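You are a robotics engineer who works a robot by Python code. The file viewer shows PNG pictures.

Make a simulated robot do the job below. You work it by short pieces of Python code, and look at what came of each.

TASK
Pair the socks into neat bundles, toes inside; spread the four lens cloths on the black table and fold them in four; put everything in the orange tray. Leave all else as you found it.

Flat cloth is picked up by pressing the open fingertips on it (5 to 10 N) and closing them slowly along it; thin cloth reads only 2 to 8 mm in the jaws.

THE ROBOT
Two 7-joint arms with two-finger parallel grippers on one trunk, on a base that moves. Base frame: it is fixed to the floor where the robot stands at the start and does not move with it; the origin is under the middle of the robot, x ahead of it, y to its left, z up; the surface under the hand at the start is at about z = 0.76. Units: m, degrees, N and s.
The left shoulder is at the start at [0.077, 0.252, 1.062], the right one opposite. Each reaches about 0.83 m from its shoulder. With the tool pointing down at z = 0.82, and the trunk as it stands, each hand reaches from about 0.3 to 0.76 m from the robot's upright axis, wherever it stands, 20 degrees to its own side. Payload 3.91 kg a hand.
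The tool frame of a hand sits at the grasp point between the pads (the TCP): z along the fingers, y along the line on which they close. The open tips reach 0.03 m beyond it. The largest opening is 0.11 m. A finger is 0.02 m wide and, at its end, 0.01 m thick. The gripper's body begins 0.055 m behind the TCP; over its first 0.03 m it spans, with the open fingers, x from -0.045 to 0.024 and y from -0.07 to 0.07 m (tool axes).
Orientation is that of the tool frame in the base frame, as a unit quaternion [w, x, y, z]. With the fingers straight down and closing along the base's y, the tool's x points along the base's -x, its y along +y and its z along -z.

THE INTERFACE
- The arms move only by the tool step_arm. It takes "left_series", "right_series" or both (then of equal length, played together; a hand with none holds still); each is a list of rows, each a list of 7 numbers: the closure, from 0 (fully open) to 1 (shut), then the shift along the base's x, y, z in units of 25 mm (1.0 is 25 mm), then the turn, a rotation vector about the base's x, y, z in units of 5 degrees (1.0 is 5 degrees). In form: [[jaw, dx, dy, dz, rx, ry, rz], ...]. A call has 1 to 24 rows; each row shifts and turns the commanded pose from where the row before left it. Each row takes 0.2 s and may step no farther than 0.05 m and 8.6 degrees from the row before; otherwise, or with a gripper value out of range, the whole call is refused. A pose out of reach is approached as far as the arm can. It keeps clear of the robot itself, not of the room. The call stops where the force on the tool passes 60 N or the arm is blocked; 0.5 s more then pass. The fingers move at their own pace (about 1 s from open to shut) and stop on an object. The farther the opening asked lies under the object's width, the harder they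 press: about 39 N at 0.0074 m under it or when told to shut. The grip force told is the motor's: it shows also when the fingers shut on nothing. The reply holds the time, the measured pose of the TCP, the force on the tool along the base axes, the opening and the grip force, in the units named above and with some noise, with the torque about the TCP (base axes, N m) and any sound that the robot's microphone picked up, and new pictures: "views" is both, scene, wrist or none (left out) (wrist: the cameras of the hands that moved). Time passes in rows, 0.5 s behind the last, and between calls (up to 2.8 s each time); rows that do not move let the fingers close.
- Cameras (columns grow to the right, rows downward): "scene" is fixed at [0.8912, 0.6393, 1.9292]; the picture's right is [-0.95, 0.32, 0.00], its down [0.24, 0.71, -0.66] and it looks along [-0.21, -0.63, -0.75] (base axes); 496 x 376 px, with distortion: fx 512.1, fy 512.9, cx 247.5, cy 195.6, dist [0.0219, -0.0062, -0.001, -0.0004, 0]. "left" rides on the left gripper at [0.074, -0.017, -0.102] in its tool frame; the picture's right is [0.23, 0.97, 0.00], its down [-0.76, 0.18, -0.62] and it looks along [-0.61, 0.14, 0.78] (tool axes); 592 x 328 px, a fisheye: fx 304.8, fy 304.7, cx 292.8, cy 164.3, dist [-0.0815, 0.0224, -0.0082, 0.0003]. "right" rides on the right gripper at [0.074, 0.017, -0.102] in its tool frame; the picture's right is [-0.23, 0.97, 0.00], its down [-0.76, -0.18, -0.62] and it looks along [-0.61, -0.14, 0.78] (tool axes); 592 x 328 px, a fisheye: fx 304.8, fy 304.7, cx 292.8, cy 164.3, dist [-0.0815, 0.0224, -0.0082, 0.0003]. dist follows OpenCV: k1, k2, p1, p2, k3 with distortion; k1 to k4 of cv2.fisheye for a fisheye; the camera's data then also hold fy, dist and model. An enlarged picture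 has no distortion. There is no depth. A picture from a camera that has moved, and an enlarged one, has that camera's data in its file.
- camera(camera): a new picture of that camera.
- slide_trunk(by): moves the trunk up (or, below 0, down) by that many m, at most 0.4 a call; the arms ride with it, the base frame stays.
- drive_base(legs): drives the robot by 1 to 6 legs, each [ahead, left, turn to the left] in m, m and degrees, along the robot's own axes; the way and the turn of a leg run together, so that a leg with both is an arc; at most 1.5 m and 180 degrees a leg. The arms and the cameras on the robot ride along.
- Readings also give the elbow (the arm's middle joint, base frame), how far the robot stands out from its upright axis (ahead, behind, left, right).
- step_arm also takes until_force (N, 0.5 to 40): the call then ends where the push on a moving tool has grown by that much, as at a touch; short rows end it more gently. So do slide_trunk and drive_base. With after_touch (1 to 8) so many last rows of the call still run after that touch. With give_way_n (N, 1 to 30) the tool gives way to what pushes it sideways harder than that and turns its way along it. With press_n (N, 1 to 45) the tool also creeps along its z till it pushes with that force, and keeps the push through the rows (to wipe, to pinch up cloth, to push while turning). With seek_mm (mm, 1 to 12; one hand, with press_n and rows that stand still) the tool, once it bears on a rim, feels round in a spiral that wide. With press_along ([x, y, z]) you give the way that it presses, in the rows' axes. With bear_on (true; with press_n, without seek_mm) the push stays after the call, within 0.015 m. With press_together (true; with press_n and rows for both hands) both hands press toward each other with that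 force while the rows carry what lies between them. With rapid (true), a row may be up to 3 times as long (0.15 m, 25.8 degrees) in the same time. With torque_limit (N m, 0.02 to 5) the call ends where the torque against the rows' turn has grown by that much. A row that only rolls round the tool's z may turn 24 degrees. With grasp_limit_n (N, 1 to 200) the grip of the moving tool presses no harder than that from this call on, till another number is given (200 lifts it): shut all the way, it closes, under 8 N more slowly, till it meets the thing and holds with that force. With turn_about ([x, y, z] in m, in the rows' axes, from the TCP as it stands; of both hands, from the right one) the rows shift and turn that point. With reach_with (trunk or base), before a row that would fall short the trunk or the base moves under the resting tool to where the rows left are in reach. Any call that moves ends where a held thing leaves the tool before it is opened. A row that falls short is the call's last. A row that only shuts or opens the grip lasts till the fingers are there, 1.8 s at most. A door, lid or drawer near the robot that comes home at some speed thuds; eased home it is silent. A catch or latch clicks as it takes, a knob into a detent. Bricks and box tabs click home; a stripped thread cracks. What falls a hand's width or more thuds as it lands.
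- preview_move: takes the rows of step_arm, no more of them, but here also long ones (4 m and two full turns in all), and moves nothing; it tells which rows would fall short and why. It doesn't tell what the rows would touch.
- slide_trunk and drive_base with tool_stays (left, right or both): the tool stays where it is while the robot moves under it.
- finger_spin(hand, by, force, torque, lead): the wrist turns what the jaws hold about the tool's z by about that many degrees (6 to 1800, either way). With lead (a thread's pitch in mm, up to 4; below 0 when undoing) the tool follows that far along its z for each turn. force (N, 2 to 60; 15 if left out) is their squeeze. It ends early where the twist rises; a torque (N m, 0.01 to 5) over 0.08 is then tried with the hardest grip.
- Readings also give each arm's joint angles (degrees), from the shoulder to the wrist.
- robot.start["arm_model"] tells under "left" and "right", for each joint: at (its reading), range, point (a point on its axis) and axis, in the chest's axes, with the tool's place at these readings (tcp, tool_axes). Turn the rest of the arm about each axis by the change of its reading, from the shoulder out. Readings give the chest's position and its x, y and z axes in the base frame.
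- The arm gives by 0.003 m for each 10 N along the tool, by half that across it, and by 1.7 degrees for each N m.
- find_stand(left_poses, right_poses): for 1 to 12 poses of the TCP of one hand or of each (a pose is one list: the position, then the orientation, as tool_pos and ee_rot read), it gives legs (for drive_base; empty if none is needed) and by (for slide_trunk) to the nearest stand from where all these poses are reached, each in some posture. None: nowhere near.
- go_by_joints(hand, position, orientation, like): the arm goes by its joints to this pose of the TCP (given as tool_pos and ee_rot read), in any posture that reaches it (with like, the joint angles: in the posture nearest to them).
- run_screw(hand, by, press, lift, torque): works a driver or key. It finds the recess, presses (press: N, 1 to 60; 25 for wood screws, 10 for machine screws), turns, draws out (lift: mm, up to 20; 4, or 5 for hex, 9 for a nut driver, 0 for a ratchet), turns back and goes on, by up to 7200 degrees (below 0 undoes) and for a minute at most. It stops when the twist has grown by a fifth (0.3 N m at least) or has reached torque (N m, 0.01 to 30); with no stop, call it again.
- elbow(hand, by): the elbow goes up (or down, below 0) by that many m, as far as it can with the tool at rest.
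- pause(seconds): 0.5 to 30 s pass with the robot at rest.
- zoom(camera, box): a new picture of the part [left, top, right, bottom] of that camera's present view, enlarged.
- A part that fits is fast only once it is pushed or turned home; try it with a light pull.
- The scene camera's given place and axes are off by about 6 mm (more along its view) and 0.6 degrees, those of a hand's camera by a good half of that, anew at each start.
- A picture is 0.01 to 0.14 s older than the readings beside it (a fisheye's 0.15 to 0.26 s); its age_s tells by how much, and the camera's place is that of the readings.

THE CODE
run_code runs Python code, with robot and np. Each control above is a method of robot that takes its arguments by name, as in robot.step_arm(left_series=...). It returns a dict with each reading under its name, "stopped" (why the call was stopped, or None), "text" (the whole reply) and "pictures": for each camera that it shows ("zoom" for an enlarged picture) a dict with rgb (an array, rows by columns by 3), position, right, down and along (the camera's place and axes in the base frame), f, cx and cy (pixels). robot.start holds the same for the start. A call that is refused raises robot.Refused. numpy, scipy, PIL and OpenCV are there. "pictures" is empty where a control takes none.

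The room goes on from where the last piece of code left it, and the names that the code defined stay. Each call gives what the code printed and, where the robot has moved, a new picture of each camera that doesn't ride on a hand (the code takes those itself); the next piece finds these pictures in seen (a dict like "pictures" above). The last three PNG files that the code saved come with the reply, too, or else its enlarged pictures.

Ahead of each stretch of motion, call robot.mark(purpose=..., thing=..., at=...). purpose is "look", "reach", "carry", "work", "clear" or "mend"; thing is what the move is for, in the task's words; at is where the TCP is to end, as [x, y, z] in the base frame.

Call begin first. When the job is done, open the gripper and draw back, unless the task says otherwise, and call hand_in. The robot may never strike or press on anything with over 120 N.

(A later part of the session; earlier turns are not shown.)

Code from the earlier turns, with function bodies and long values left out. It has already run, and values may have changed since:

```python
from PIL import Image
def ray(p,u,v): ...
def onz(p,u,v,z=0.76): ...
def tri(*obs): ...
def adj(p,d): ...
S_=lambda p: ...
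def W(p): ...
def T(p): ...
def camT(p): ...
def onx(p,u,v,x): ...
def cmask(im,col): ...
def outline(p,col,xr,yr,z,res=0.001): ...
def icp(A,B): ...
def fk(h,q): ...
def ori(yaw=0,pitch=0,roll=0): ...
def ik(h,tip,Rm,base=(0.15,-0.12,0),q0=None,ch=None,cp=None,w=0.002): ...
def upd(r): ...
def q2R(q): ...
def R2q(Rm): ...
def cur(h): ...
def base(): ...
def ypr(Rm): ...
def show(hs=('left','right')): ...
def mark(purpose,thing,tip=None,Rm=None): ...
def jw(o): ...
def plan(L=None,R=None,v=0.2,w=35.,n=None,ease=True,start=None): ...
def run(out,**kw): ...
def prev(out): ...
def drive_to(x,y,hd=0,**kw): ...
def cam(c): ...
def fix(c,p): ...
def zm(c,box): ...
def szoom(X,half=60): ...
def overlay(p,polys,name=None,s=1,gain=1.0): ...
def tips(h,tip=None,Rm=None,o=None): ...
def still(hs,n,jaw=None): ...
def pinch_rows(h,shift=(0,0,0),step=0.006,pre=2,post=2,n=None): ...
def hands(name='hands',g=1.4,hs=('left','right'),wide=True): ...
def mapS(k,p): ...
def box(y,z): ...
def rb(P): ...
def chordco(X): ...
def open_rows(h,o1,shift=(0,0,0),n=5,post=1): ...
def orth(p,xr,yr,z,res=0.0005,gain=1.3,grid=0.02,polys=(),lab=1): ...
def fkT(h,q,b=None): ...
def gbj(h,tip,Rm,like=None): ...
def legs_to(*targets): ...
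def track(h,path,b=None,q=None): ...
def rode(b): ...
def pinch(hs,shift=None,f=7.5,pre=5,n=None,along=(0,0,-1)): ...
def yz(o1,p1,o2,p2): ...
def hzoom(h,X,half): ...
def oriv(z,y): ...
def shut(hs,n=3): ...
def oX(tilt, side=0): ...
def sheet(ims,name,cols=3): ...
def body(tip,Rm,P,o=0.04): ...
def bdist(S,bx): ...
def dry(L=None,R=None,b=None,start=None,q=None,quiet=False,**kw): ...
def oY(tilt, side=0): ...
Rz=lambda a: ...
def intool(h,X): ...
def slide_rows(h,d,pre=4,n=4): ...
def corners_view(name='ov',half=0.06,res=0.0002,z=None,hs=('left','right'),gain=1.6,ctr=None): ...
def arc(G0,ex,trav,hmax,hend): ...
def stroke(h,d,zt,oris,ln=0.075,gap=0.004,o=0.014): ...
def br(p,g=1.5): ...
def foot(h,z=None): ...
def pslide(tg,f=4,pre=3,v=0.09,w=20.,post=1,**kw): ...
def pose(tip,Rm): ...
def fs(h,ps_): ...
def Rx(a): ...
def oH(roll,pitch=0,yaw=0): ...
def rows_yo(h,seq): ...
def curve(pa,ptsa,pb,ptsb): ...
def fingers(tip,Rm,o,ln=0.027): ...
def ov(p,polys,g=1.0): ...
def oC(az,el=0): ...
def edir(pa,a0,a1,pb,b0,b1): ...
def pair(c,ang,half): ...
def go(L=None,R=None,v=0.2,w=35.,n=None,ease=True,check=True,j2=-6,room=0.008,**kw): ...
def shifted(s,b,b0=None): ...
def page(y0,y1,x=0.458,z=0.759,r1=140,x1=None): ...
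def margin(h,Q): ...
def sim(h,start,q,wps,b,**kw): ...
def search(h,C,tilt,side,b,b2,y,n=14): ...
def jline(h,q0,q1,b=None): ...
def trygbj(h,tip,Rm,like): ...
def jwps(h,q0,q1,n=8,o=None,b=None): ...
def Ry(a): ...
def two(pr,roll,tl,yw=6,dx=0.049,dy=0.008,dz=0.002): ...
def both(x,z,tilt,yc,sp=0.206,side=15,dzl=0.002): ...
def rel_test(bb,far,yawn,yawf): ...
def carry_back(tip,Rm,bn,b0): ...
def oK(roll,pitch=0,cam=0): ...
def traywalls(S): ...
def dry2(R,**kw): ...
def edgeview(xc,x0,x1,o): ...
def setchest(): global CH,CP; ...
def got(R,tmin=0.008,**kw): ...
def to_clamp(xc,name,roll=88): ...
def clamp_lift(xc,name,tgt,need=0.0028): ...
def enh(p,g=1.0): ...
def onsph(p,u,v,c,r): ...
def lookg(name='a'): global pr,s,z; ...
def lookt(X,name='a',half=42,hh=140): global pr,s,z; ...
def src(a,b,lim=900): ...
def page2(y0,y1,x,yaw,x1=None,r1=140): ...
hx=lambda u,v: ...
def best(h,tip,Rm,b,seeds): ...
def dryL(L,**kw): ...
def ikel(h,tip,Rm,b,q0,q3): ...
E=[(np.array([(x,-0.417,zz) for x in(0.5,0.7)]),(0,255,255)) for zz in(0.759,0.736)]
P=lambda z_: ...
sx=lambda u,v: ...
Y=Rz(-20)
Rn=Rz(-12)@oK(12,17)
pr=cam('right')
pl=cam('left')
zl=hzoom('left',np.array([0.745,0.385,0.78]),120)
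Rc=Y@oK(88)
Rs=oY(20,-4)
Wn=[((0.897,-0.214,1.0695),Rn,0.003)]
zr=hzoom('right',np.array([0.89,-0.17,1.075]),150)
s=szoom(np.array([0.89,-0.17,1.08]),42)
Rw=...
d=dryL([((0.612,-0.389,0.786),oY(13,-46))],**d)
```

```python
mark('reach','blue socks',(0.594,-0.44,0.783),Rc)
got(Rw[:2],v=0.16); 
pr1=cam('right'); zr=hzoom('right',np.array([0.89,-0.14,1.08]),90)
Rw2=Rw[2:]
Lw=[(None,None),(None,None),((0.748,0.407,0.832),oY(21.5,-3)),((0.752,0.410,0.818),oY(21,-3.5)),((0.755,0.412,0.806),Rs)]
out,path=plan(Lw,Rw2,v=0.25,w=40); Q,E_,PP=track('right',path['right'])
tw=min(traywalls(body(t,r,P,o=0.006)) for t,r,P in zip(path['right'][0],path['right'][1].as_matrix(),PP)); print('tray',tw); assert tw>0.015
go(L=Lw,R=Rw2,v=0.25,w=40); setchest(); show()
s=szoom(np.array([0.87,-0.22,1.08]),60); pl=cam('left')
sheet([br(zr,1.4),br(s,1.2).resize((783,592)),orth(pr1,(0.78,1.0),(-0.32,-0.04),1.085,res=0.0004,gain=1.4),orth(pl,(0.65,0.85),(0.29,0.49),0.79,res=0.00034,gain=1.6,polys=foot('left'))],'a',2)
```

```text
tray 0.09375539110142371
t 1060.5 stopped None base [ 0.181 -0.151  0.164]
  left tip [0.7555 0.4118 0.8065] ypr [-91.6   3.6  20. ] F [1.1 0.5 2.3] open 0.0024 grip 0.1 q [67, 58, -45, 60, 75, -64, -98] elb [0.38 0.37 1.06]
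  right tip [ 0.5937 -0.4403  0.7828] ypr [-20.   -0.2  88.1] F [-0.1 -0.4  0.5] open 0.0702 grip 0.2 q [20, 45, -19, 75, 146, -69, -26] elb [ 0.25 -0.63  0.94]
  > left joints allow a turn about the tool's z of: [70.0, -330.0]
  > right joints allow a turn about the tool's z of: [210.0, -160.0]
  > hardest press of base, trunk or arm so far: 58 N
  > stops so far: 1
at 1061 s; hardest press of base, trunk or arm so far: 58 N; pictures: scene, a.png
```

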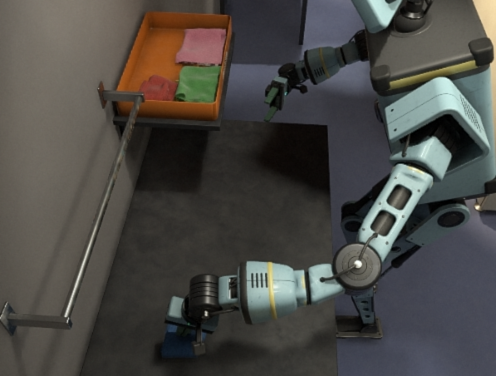

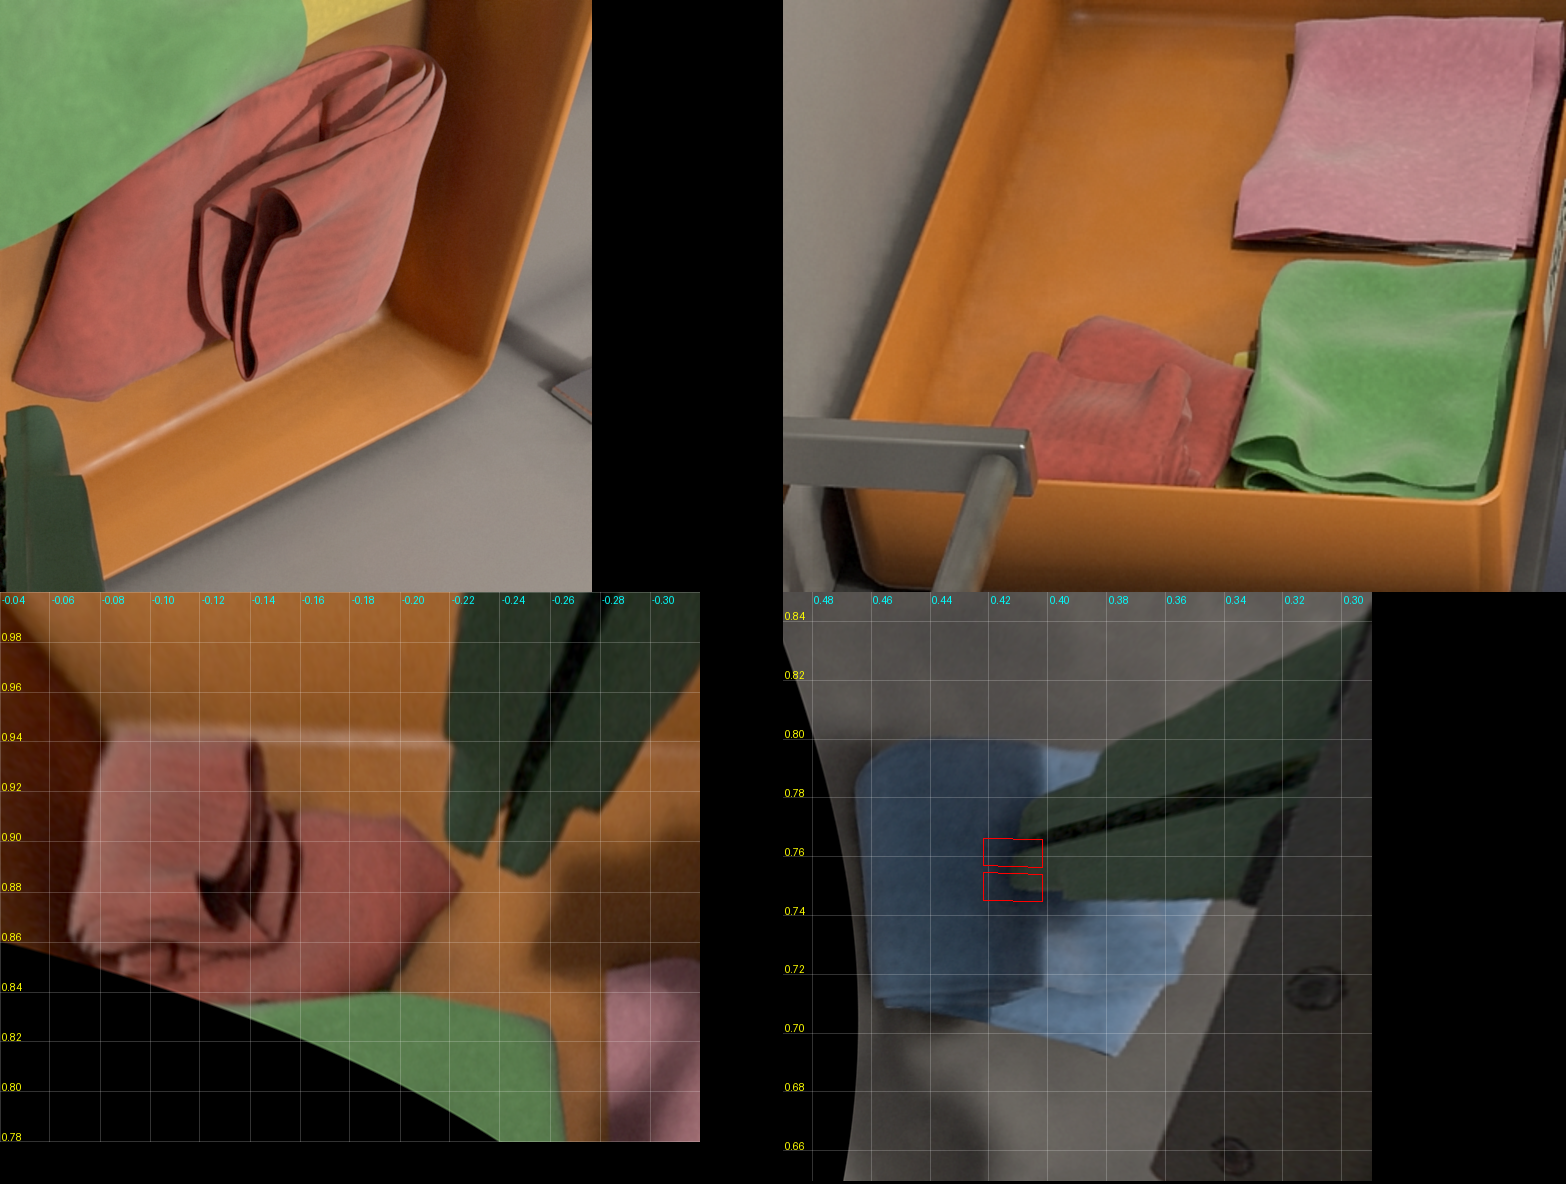

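```python
mark('reach','blue socks',(0.755,0.412,0.786),Rs)
tp=cur('left')[0].copy()
run({'left':rows_yo('left',[(tp-[0,0,0.004*i],0.003) for i in range(1,10)])},until_force=2.5); show(['left'])
assert 0.772<cur('left')[0][2]<0.80
mark('carry','blue socks',(0.612,-0.389,0.786),oY(13,-46))
pslide({'left':[((0.665,0.22),oY(14,-13)),((0.615,0.02),oY(10,-24)),((0.612,-0.318),oY(10,-40))]},f=5,v=0.16,pre=2,bear_on=True); setchest(); show()
zr=hzoom('right',np.array([0.60,-0.39,0.775]),100); zl=hzoom('left',np.array([0.60,-0.35,0.775]),120); s=szoom(np.array([0.60,-0.36,0.78]),42)
sheet([ov(zr,E,1.7),br(zl,1.7),br(s,1.5)],'a',3)
```

```text
STOPPED: stopped in row 7 (left hand): the force on the tool changed by as much as was asked; the commanded pose now lies on the row's line, as far along as the tool got
t 1062.6 stopped stopped in row 7 (left hand): the force on the tool changed by as much as was asked; the commanded pose now lies on the row's line, as far along as the tool got base [ 0.181 -0.151  0.164]
  left tip [0.7555 0.4122 0.7853] ypr [-91.6   3.5  20.1] F [1.5 0.5 4.2] open 0.0024 grip 0.2 q [66, 56, -44, 57, 74, -62, -100] elb [0.38 0.36 1.05]
  > left joints allow a turn about the tool's z of: [70.0, -280.0]
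  > hardest press of base, trunk or arm so far: 58 N
  > stops so far: 1
  > stopped in row 7 (left hand): the force on the tool changed by as much as was asked; the commanded pose now lies on the row's line, as far along as the tool got
t 1069.2 stopped None base [ 0.181 -0.151  0.164]
  left tip [ 0.6113 -0.3177  0.7831] ypr [-98.1  39.3  12.7] F [1.8 2.5 4.3] open 0.0024 grip 0.1 q [56, 3, -61, 87, 43, -62, -33] elb [0.43 0.09 0.91]
  right tip [ 0.5937 -0.4404  0.7832] ypr [-20.1  -0.2  88. ] F [-0.3 -0.1  0.4] open 0.0702 grip 0.1 q [20, 46, -19, 75, 146, -69, -26] elb [ 0.25 -0.64  0.94]
  > left joints allow a turn about the tool's z of: [310.0, -90.0]
  > hardest press of base, trunk or arm so far: 58 N
  > stops so far: 1
at 1069 s; hardest press of base, trunk or arm so far: 58 N; pictures: scene, a.png
```

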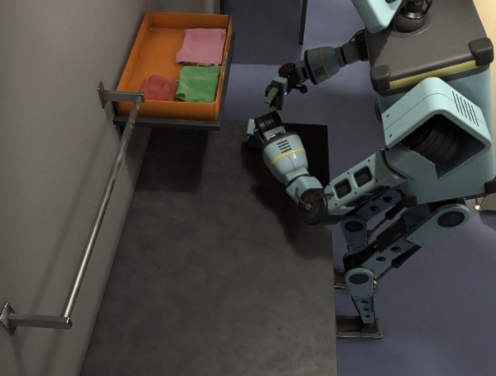

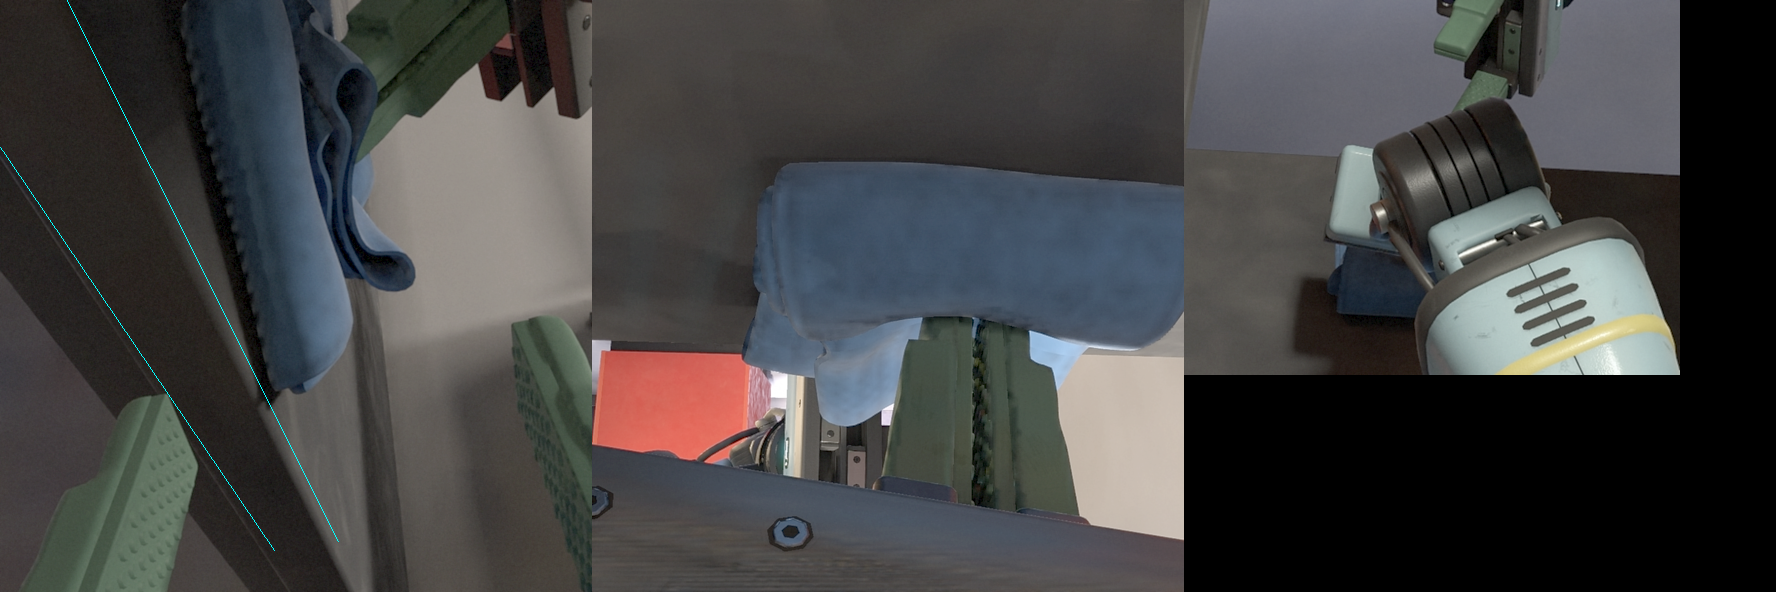

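```python
zr=hzoom('right',np.array([0.595,-0.39,0.775]),115); zl=hzoom('left',np.array([0.60,-0.36,0.785]),120)
print(zr['position'].round(3),zl['position'].round(3))
ov(zr,E,1.7).resize((888,888)).save('a.png'); br(zl,1.7).resize((888,888)).save('b.png')
```

```text
[ 0.477 -0.537  0.804] [ 0.586 -0.177  0.832]
at 1069 s; hardest press of base, trunk or arm so far: 58 N; pictures: a.png, b.png
```

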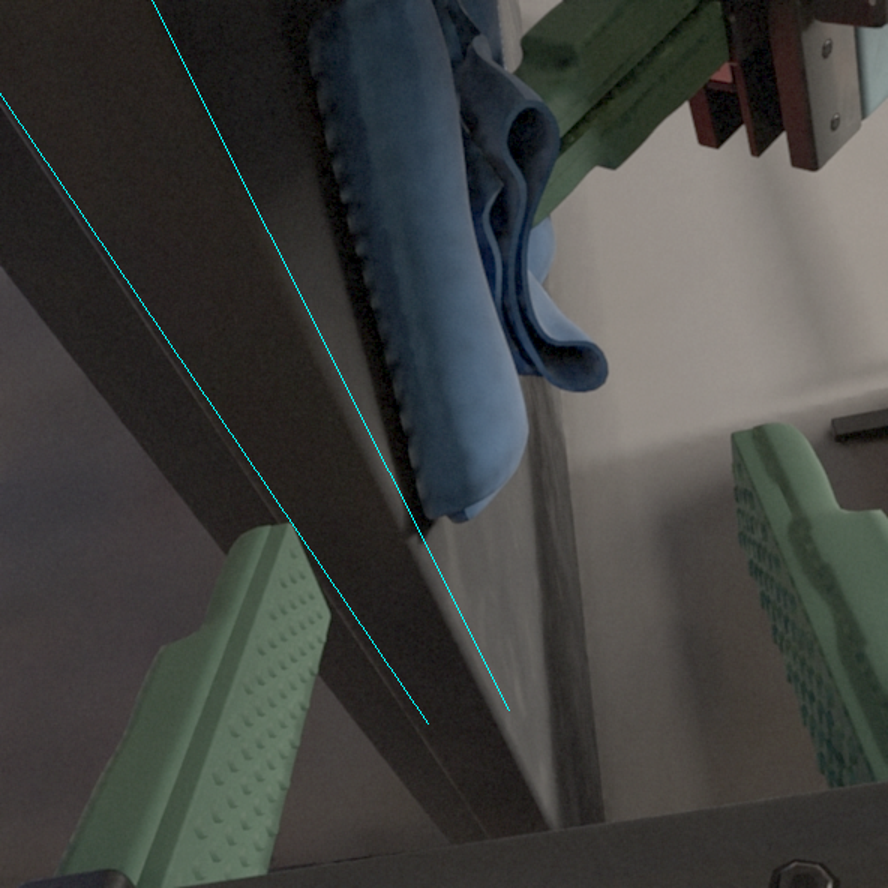

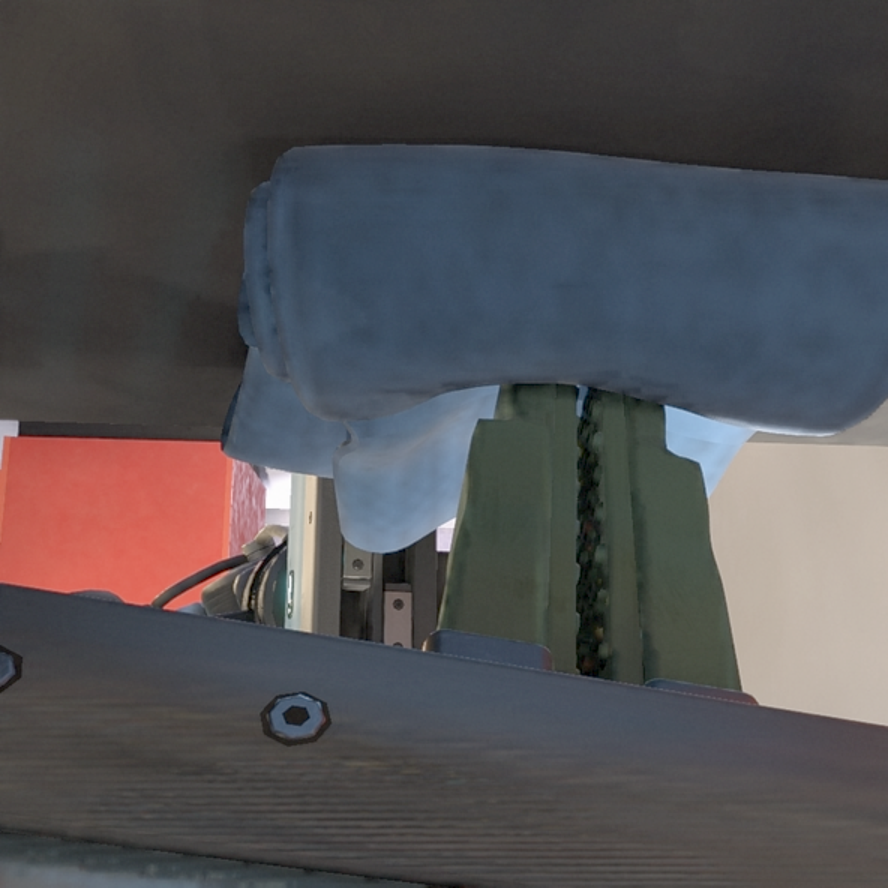

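```python
k=592/888
print('near cuff corner',tri((zr,558*k,135*k),(zl,382*k,552*k)))
print('heel far foot',onz(zr,432*k,515*k,0.762).round(3),'fold foot mid',onz(zr,370*k,300*k,0.762).round(3),onz(zr,335*k,170*k,0.762).round(3),onz(zr,312*k,70*k,0.762).round(3))
for nm,uv,xs in(('upper cuff near',(535,110),(0.57,0.575,0.58)),('upper cuff mid',(525,260),(0.595,0.6,0.605,0.61)),('upper cuff far',(590,375),(0.63,0.635,0.64)),('lower cuff mid',(495,260),(0.595,0.6,0.605))):
    print(nm,[onx(zr,uv[0]*k,uv[1]*k,x).round(3).tolist() for x in xs])
```

```text
near cuff corner (array([ 0.5792, -0.365 ,  0.7999]), [0.0011, 0.0011])
heel far foot [ 0.619 -0.415  0.762] fold foot mid [ 0.582 -0.395  0.762] [ 0.564 -0.384  0.762] [ 0.553 -0.373  0.762]
upper cuff near [[0.57, -0.371, 0.796], [0.575, -0.362, 0.795], [0.58, -0.353, 0.795]]
upper cuff mid [[0.595, -0.376, 0.788], [0.6, -0.369, 0.788], [0.605, -0.362, 0.787], [0.61, -0.355, 0.786]]
upper cuff far [[0.63, -0.373, 0.796], [0.635, -0.368, 0.796], [0.64, -0.362, 0.795]]
lower cuff mid [[0.595, -0.374, 0.782], [0.6, -0.367, 0.782], [0.605, -0.36, 0.781]]
at 1069 s; hardest press of base, trunk or arm so far: 58 N; pictures: none, as the robot has not moved
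```

```python
tp=cur('left')[0]
for xx,tl,sd in((0.612,13,-46),(0.628,13,-46),(0.628,14,-47),(0.635,14,-47)):
    out,path=plan([((xx,-0.397,tp[2]),oY(tl,sd))],None,v=0.05); Q,E_,PP=track('left',path['left']); print(xx,tl,sd,Q[-1].round(1),PP[-1,5].round(3))
d=dryL([((0.63,-0.397,tp[2]),oY(14,-47))])
d=dry2([((0.621,-0.426,0.783),Rc,0.08)],**d)
```

```text
0.612 13 -46 [ 56.9  -7.6 -62.9  74.1  41.5 -51.3 -36.7] [ 0.578 -0.239  0.932]
0.628 13 -46 [ 58.6  -8.5 -62.   70.5  44.  -50.4 -39.4] [ 0.594 -0.239  0.932]
0.628 14 -47 [ 58.1  -8.  -62.1  71.   44.  -49.1 -40.3] [ 0.592 -0.236  0.929]
0.635 14 -47 [ 58.9  -8.4 -61.7  69.3  45.2 -48.7 -41.5] [ 0.599 -0.236  0.929]
left n 5 err 0.0001 min [57, -8, -62, 70, 43, -62, -41] max [58, 3, -61, 87, 44, -49, -33] elb [0.43 0.03 0.93] {}
   hand-hand 0.099
   tray 0.091 q [58, -8, -62, 70, 44, -49, -41] max dq [1, 3, 0, 5, 1, 4, 2]
right n 3 err 0.0002 min [20, 43, -21, 72, 144, -69, -26] max [26, 46, -19, 75, 146, -68, -25] elb [ 0.27 -0.62  0.93] {}
   hand-hand 0.084
   tray 0.209 q [26, 43, -21, 72, 144, -68, -25]
at 1069 s; hardest press of base, trunk or arm so far: 58 N; pictures: none, as the robot has not moved
```

```python
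for xx,yy,tl,sd in((0.612,-0.395,14,-49),(0.606,-0.395,14,-48),(0.606,-0.396,10,-49),(0.606,-0.396,18,-49),(0.60,-0.396,14,-48)):
    out,path=plan([((xx,yy,tp[2]),oY(tl,sd))],None,v=0.05); Q,E_,PP=track('left',path['left'])
    S=body(path['left'][0][-1],path['left'][1][-1].as_matrix(),PP[-1]); Rm=path['left'][1][-1].as_matrix()
    camp=path['left'][0][-1]+Rm@np.array([0.074,-0.017,-0.132])
    print(xx,yy,tl,sd,Q[-1].round(1),'cam',camp.round(3),'lowest',np.sort(S[:,2]-S[:,3])[:6].round(3))
```

```text
0.612 -0.395 14 -49 [ 55.8  -6.2 -62.5  74.8  43.6 -48.1 -39.8] cam [ 0.588 -0.247  0.809] lowest [0.784 0.794 0.808 0.811 0.822 0.833]
0.606 -0.395 14 -48 [ 55.4  -6.2 -63.1  76.2  41.5 -49.3 -37.7] cam [ 0.581 -0.247  0.811] lowest [0.787 0.795 0.808 0.813 0.823 0.834]
0.606 -0.396 10 -49 [ 55.9  -6.8 -61.7  74.1  46.4 -50.2 -39.4] cam [ 0.584 -0.248  0.81 ] lowest [0.784 0.796 0.806 0.816 0.823 0.831]
0.606 -0.396 18 -49 [ 54.5  -5.4 -64.   77.5  38.5 -46.5 -38.2] cam [ 0.58  -0.248  0.807] lowest [0.783 0.792 0.807 0.809 0.821 0.83 ]
0.6 -0.396 14 -48 [ 54.9  -6.  -63.4  77.2  40.5 -49.6 -36.7] cam [ 0.575 -0.248  0.811] lowest [0.787 0.795 0.808 0.813 0.823 0.834]
at 1069 s; hardest press of base, trunk or arm so far: 58 N; pictures: none, as the robot has not moved
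```

```python
mark('reach','blue socks',(0.602,-0.426,0.783),Rc)
go(R=[((0.602,-0.426,0.783),Rc,0.078)],v=0.06,room=None)
mark('carry','blue socks',(0.608,-0.396,0.783),oY(17,-49))
pslide({'left':[((0.608,-0.396),oY(17,-49))]},f=5,v=0.05,pre=1,bear_on=True); setchest(); show()
zr=hzoom('right',np.array([0.595,-0.44,0.78]),125); zl=hzoom('left',np.array([0.60,-0.42,0.785]),110)
sheet([ov(zr,E,1.7).resize((888,888)),br(zl,1.7).resize((888,888))],'a',2)
```

```text
t 1072.9 stopped None base [ 0.181 -0.151  0.164]
  left tip [ 0.6078 -0.3966  0.7843] ypr [-109.    46.4   25.5] F [2.3 2.7 4.9] open 0.0022 grip 0.0 q [55, -6, -64, 77, 40, -47, -39] elb [0.42 0.04 0.91]
  right tip [ 0.6023 -0.4259  0.7829] ypr [-20.2  -0.2  88. ] F [-0.2 -0.4  0.2] open 0.0783 grip 0.6 q [21, 43, -18, 76, 143, -68, -24] elb [ 0.25 -0.63  0.93]
  > left joints allow a turn about the tool's z of: [280.0, -40.0]
  > hardest press of base, trunk or arm so far: 58 N
  > stops so far: 1
at 1073 s; hardest press of base, trunk or arm so far: 58 N; pictures: scene, a.png
```

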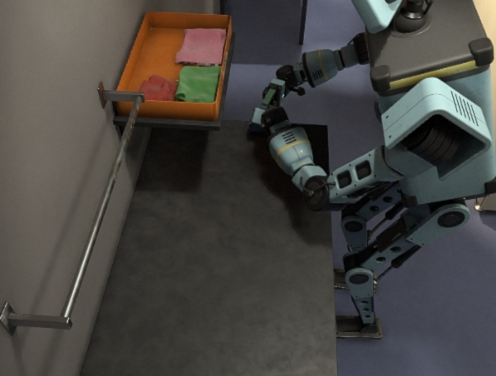

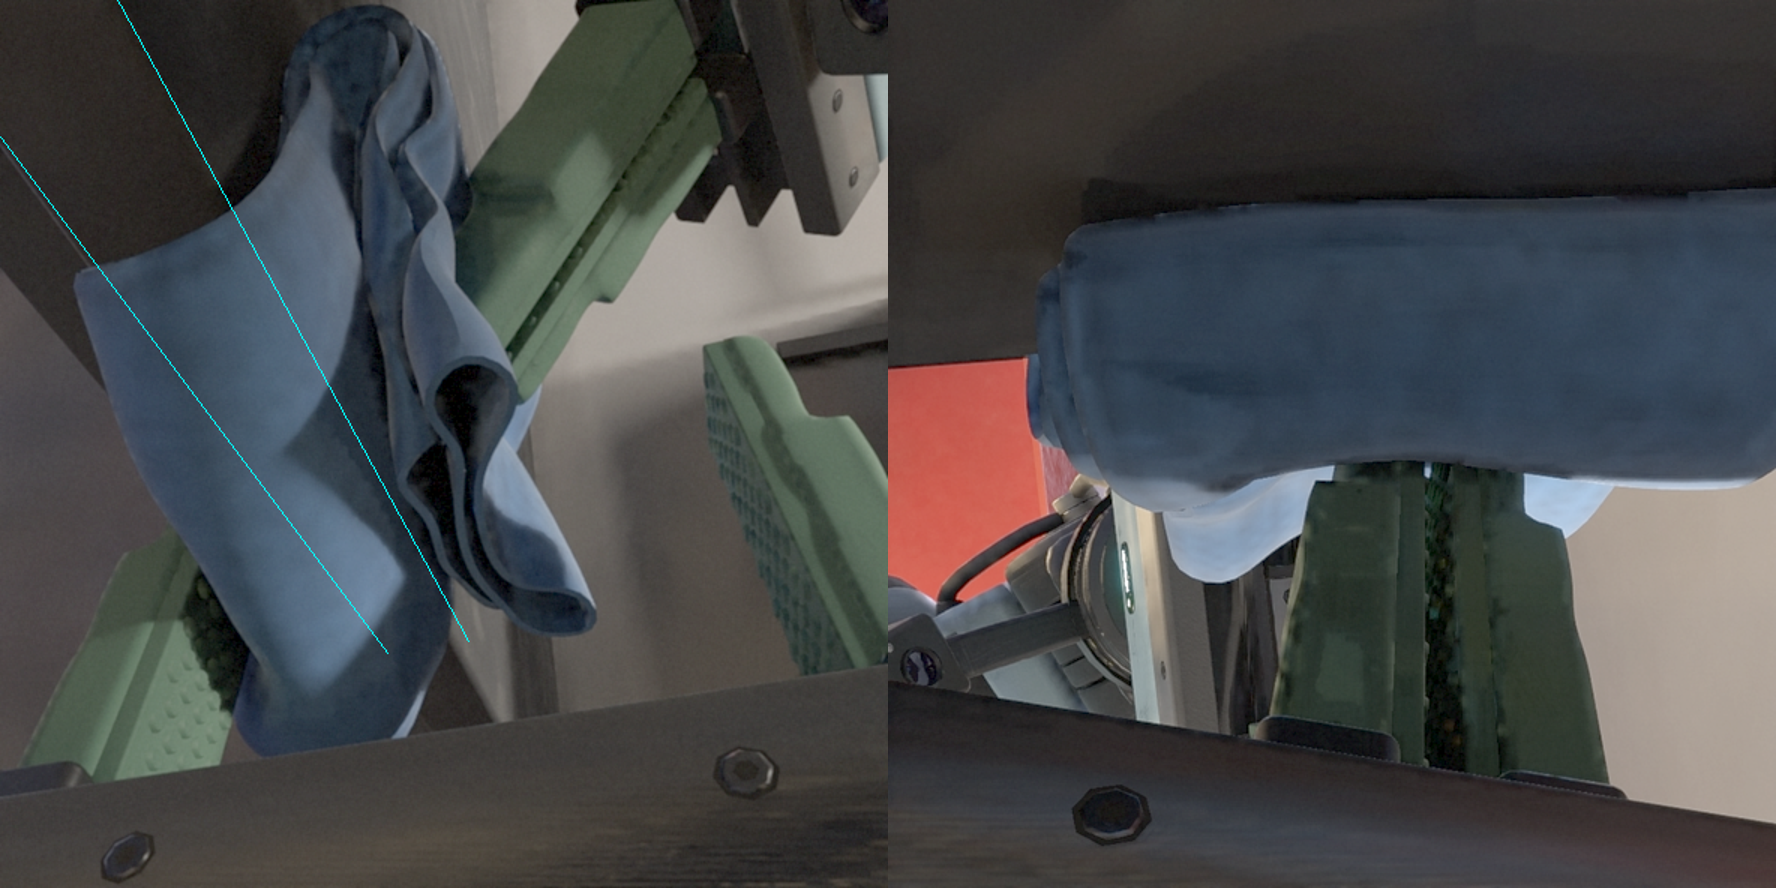

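```python
print('near cuff corner',tri((zr,512*k,385*k),(zl,(1218-888)*k,582*k)))
for nm,uv,xs in(('upper cuff near',(470,365),(0.57,0.575,0.58)),('upper cuff mid',(478,510),(0.59,0.595,0.6,0.605)),('upper cuff far',(580,620),(0.625,0.63,0.635)),('lower cuff near',(412,470),(0.575,0.58,0.585)),('lower cuff mid',(445,560),(0.59,0.595,0.6,0.605)),('fold on finger',(240,650),(0.585,0.59,0.595,0.6)),('fold near',(80,275),(0.54,0.545,0.55))):
    print(nm,[onx(zr,uv[0]*k,uv[1]*k,x).round(3).tolist() for x in xs])
tpR,RR=cur('right')
ov(zr,E+fingers(np.array([0.602,-0.4255,0.7675]),RR,0.011)+fingers(tpR,RR,0.078),1.7).resize((888,888)).save('a.png')
```

```text
near cuff corner (array([ 0.5741, -0.4432,  0.795 ]), [0.0019, 0.0019])
upper cuff near [[0.57, -0.442, 0.788], [0.575, -0.437, 0.787], [0.58, -0.432, 0.787]]
upper cuff mid [[0.59, -0.451, 0.784], [0.595, -0.447, 0.784], [0.6, -0.444, 0.783], [0.605, -0.44, 0.782]]
upper cuff far [[0.625, -0.453, 0.795], [0.63, -0.451, 0.794], [0.635, -0.448, 0.794]]
lower cuff near [[0.575, -0.453, 0.779], [0.58, -0.449, 0.777], [0.585, -0.445, 0.776]]
lower cuff mid [[0.59, -0.458, 0.779], [0.595, -0.455, 0.778], [0.6, -0.452, 0.777], [0.605, -0.449, 0.776]]
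fold on finger [[0.585, -0.47, 0.752], [0.59, -0.467, 0.749], [0.595, -0.465, 0.746], [0.6, -0.462, 0.744]]
fold near [[0.54, -0.447, 0.753], [0.545, -0.44, 0.748], [0.55, -0.433, 0.743]]
at 1073 s; hardest press of base, trunk or arm so far: 58 N; pictures: a.png
```

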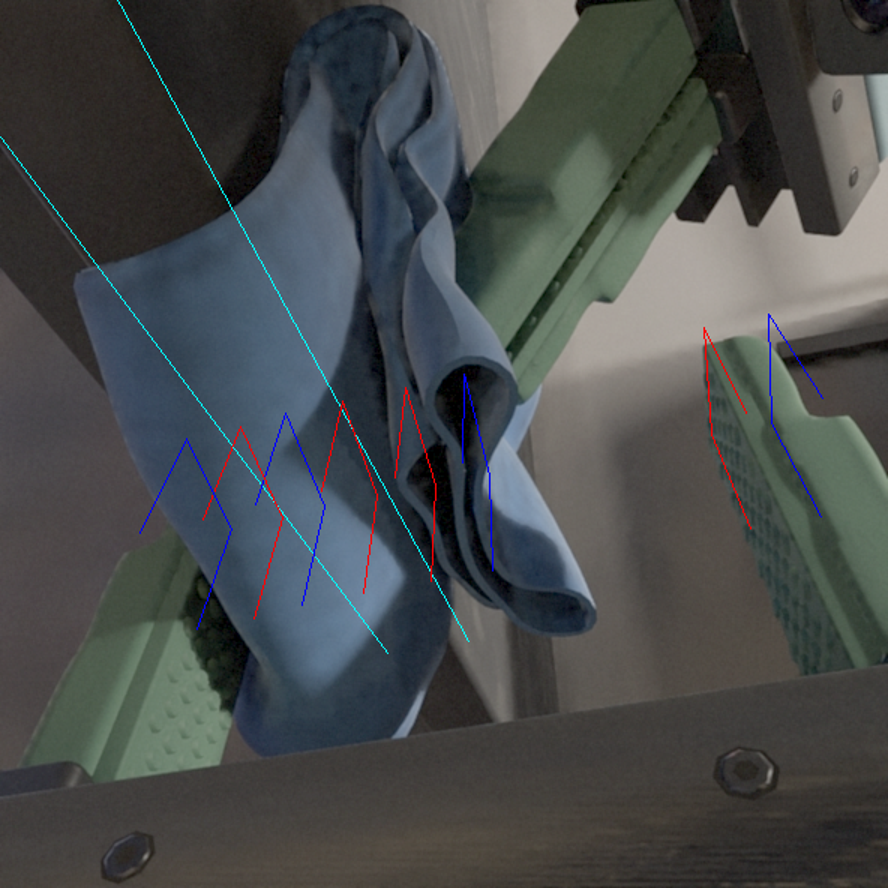

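```python
mark('reach','blue socks',(0.602,-0.4258,0.7675),Rc)
P=lambda z_:np.array([0.602,-0.4258,z_])
run({'right':rows_yo('right',[(P(0.782),0.064),(P(0.780),0.052),(P(0.776),0.038),(P(0.771),0.024)]+[(P(0.7675),0)]*8)},grasp_limit_n=18); show()
zr=hzoom('right',np.array([0.595,-0.44,0.775]),125); zl=hzoom('left',np.array([0.60,-0.42,0.785]),110)
sheet([br(zr,1.7).resize((888,888)),br(zl,1.7).resize((888,888))],'a',2)
```

```text
t 1076.4 stopped None base [ 0.181 -0.151  0.164]
  left tip [ 0.6078 -0.3968  0.7845] ypr [-109.    46.4   25.3] F [2.  2.9 4.7] open 0.0024 grip 0.1 q [55, -6, -64, 77, 40, -47, -39] elb [0.42 0.04 0.91]
  right tip [ 0.6015 -0.4254  0.7675] ypr [-20.1  -0.   87.9] F [ 0.1 -0.3  0.3] open 0.0165 grip 4.2 q [22, 42, -19, 72, 142, -70, -26] elb [ 0.26 -0.62  0.93]
  > right joints allow a turn about the tool's z of: [210.0, -160.0]
  > hardest press of base, trunk or arm so far: 58 N
  > stops so far: 1
at 1077 s; hardest press of base, trunk or arm so far: 58 N; pictures: scene, a.png
```

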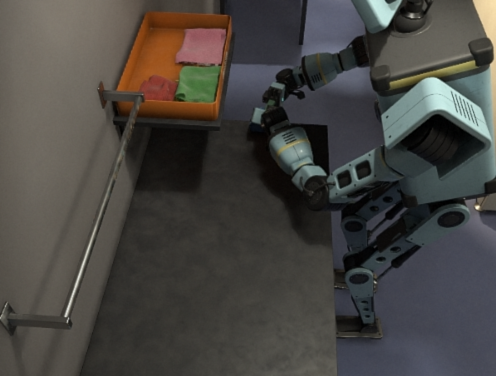

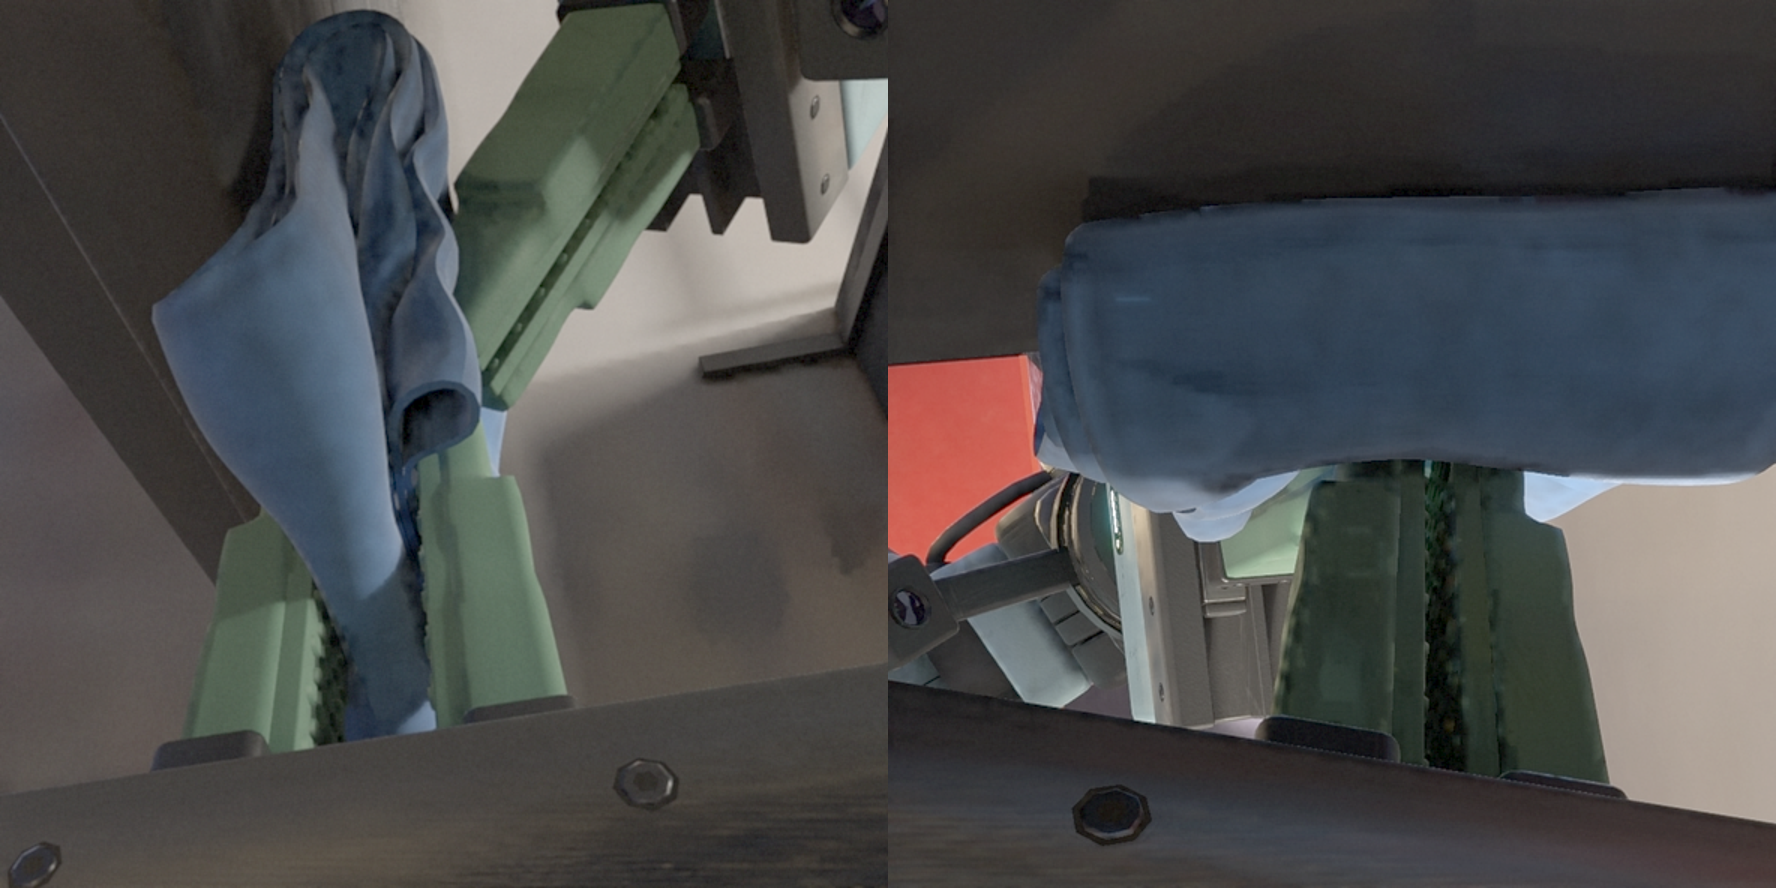

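```python
upd(robot.pause(seconds=0.5)); show(['right'])
zr=hzoom('right',np.array([0.595,-0.44,0.775]),125); br(zr,1.7).resize((800,800)).save('a.png')
Lw=[((0.606,-0.370,0.822),oY(16,-46),0.003),((0.60,-0.27,0.865),oY(15,-36),0.003),((0.585,-0.08,0.905),oY(15,-22),0.04),((0.565,0.12,0.93),oY(15,-10),0.08),((0.55,0.22,0.94),oY(15,-5),0.10)]
Rw=[(None,None),(None,None),((0.598,-0.418,0.80),Y@oK(84)),((0.59,-0.40,0.85),Y@oK(74)),((0.585,-0.39,0.885),Y@oK(66))]
d=dry(L=Lw,R=Rw,v=0.25,w=40)
W1=[((0.572,-0.38,1.0),Y@oK(62)),((0.572,-0.365,1.15),Y@oK(58)),((0.66,-0.345,1.245),Y@oK(56)),((0.80,-0.32,1.235),Y@oK(55)),((0.892,-0.302,1.19),Y@oK(53,2))]
d=dry2(W1,v=0.18,**d)
xs=0.905
for ro in((53,50,42,33),(50,46,38,30)):
    W2=[((xs-0.002,-0.293,1.145),Y@oK(ro[0],5)),((xs,-0.296,1.125),Y@oK(ro[1],6)),((xs,-0.311,1.10),Y@oK(ro[2],7)),((xs,-0.323,1.084),Y@oK(ro[3],8))]
    d2=dry2(W2,v=0.07,**d)
```

```text
t 1077.5 stopped None base [ 0.181 -0.151  0.164]
  right tip [ 0.6013 -0.4253  0.7675] ypr [-20.1  -0.2  87.9] F [ 0.2 -0.4  0.4] open 0.013 grip 17.3 q [22, 42, -19, 72, 142, -70, -26] elb [ 0.26 -0.62  0.93]
  > hardest press of base, trunk or arm so far: 58 N
  > stops so far: 1
left n 16 err 0.0002 min [39, -6, -64, 77, 38, -95, -44] max [61, 91, -24, 137, 79, -47, -22] elb [0.26 0.43 1.18] {}
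right n 16 err 0.0001 min [16, 42, -23, 72, 128, -70, -26] max [22, 70, -18, 115, 142, -38, 10] elb [ 0.25 -0.71  1.06] {}
   hand-hand 0.086
right n 20 err 0.0002 min [20, 20, -44, 42, 94, -86, 10] max [111, 90, -7, 132, 132, -33, 78] elb [ 0.55 -0.5   1.2 ] {}
   hand-hand 0.394
   tray 0.071 q [111, 20, -44, 42, 94, -84, 39]
right n 11 err 0.0002 min [105, 19, -54, 42, 82, -84, 36] max [111, 20, -44, 45, 94, -78, 39] elb [ 0.55 -0.49  1.18] {'shelf': -0.014, 'wall': 0.052}
   hand-hand 0.394
   tray 0.013 q [108, 19, -54, 42, 82, -83, 37]
right n 11 err 0.0001 min [107, 18, -56, 40, 81, -84, 37] max [111, 20, -44, 44, 94, -80, 39] elb [ 0.55 -0.48  1.19] {'shelf': -0.014, 'wall': 0.05}
   hand-hand 0.394
   tray 0.019 q [110, 18, -56, 40, 81, -84, 38]
at 1078 s; hardest press of base, trunk or arm so far: 58 N; pictures: scene, a.png
```

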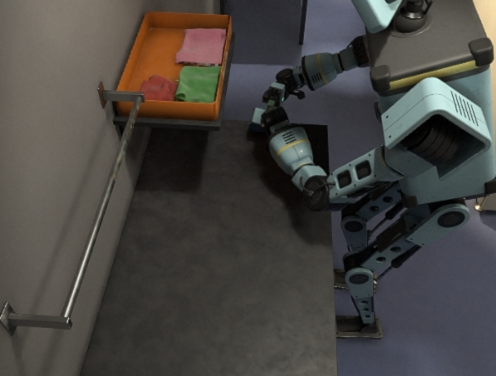

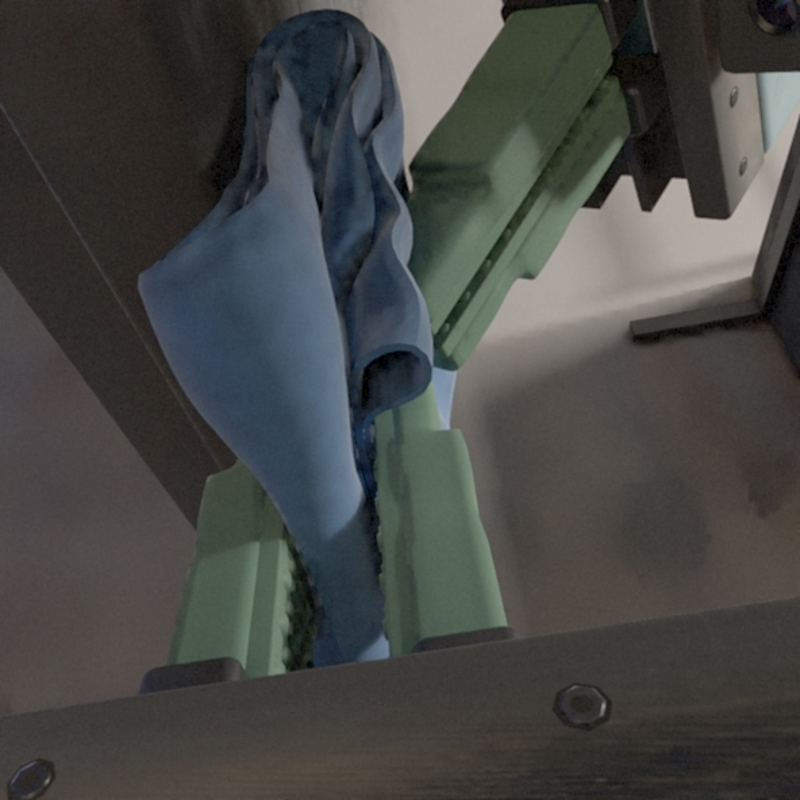

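```python
Lw=[((0.606,-0.370,0.822),oY(16,-46),0.003),((0.61,-0.27,0.86),oY(15,-36),0.003),((0.62,-0.08,0.885),oY(15,-22),0.04),((0.635,0.12,0.895),oY(15,-11),0.08),((0.645,0.24,0.90),oY(15,-6),0.10)]
d=dry(L=Lw,R=Rw,v=0.25,w=40)
mark('carry','blue socks',(0.905,-0.323,1.084),Y@oK(31,8))
go(L=Lw,R=Rw,v=0.25,w=40,j2=-7); setchest(); show()
tp=cur('right')[0]; zr=hzoom('right',tp+[0,0.02,-0.03],140); s=szoom(tp+[0,0.02,-0.05],42)
sheet([br(zr,1.7),br(s,1.5).resize((783,592))],'a',2)
```

```text
left n 16 err 0.0001 min [54, -6, -64, 77, 38, -90, -57] max [61, 70, -33, 123, 71, -47, -25] elb [0.32 0.41 1.08] {'shelf': 0.043}
right n 16 err 0.0001 min [16, 42, -23, 72, 128, -70, -26] max [22, 70, -18, 115, 142, -38, 10] elb [ 0.25 -0.71  1.06] {}
   hand-hand 0.086
t 1081.2 stopped None base [ 0.181 -0.151  0.164]
  left tip [0.6456 0.2404 0.8986] ypr [-91.5   5.8  14.9] F [0.7 0.5 1.6] open 0.1004 grip 0.0 q [54, 70, -34, 113, 71, -80, -58] elb [0.32 0.41 1.09]
  right tip [ 0.5859 -0.39    0.8852] ypr [-19.8   0.3  66.2] F [ 0.1 -0.5 -0.3] open 0.0127 grip 16.7 q [20, 70, -23, 115, 128, -38, 10] elb [ 0.25 -0.71  1.06]
  > left joints allow a turn about the tool's z of: [110.0, -250.0]
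  > right joints allow a turn about the tool's z of: [180.0, -200.0]
  > hardest press of base, trunk or arm so far: 58 N
  > stops so far: 1
at 1081 s; hardest press of base, trunk or arm so far: 58 N; pictures: scene, a.png
```

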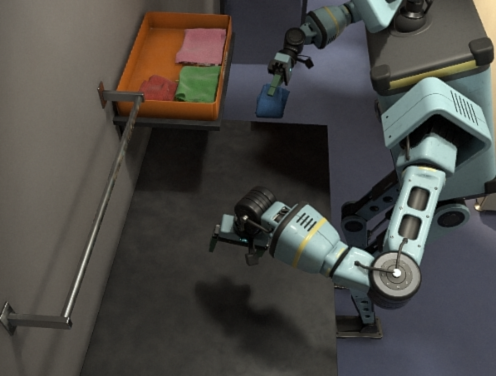

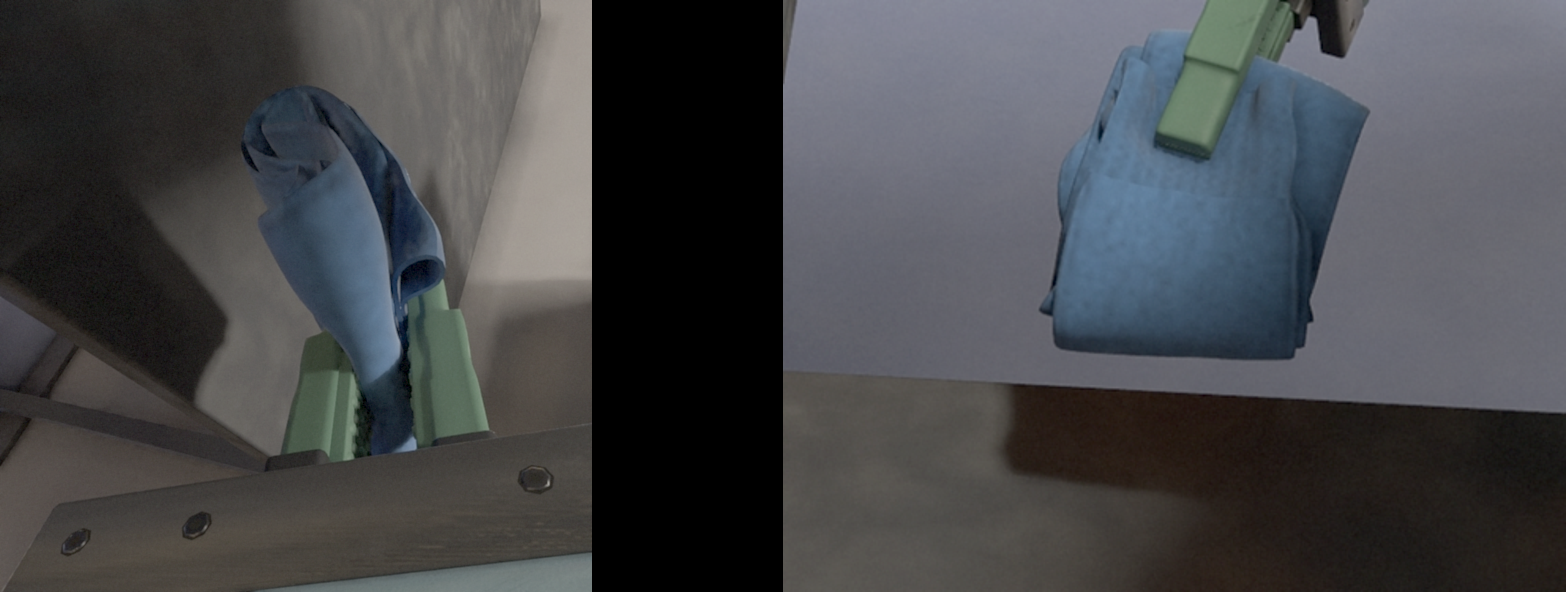

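```python
W1=[((0.572,-0.38,1.0),Y@oK(62)),((0.572,-0.365,1.15),Y@oK(58)),((0.66,-0.345,1.245),Y@oK(55)),((0.80,-0.32,1.235),Y@oK(53)),((0.898,-0.300,1.185),Y@oK(51,3))]
got(W1,v=0.18); show(['right'])
tp=cur('right')[0]; zr=hzoom('right',tp+[0,0.02,-0.05],150); s=szoom(tp+[0,0.02,-0.07],55)
sheet([br(zr,1.4),br(s,1.2).resize((783,592))],'a',2)
```

```text
t 1086.1 stopped None base [ 0.181 -0.151  0.164]
  right tip [ 0.8974 -0.3003  1.1848] ypr [-19.7   2.5  50.9] F [ 0.5 -0.1  0.3] open 0.0127 grip 16.6 q [112, 18, -43, 38, 91, -85, 37] elb [ 0.55 -0.49  1.2 ]
  > right joints allow a turn about the tool's z of: [130.0, -210.0]
  > hardest press of base, trunk or arm so far: 58 N
  > stops so far: 1
at 1087 s; hardest press of base, trunk or arm so far: 58 N; pictures: scene, a.png
```

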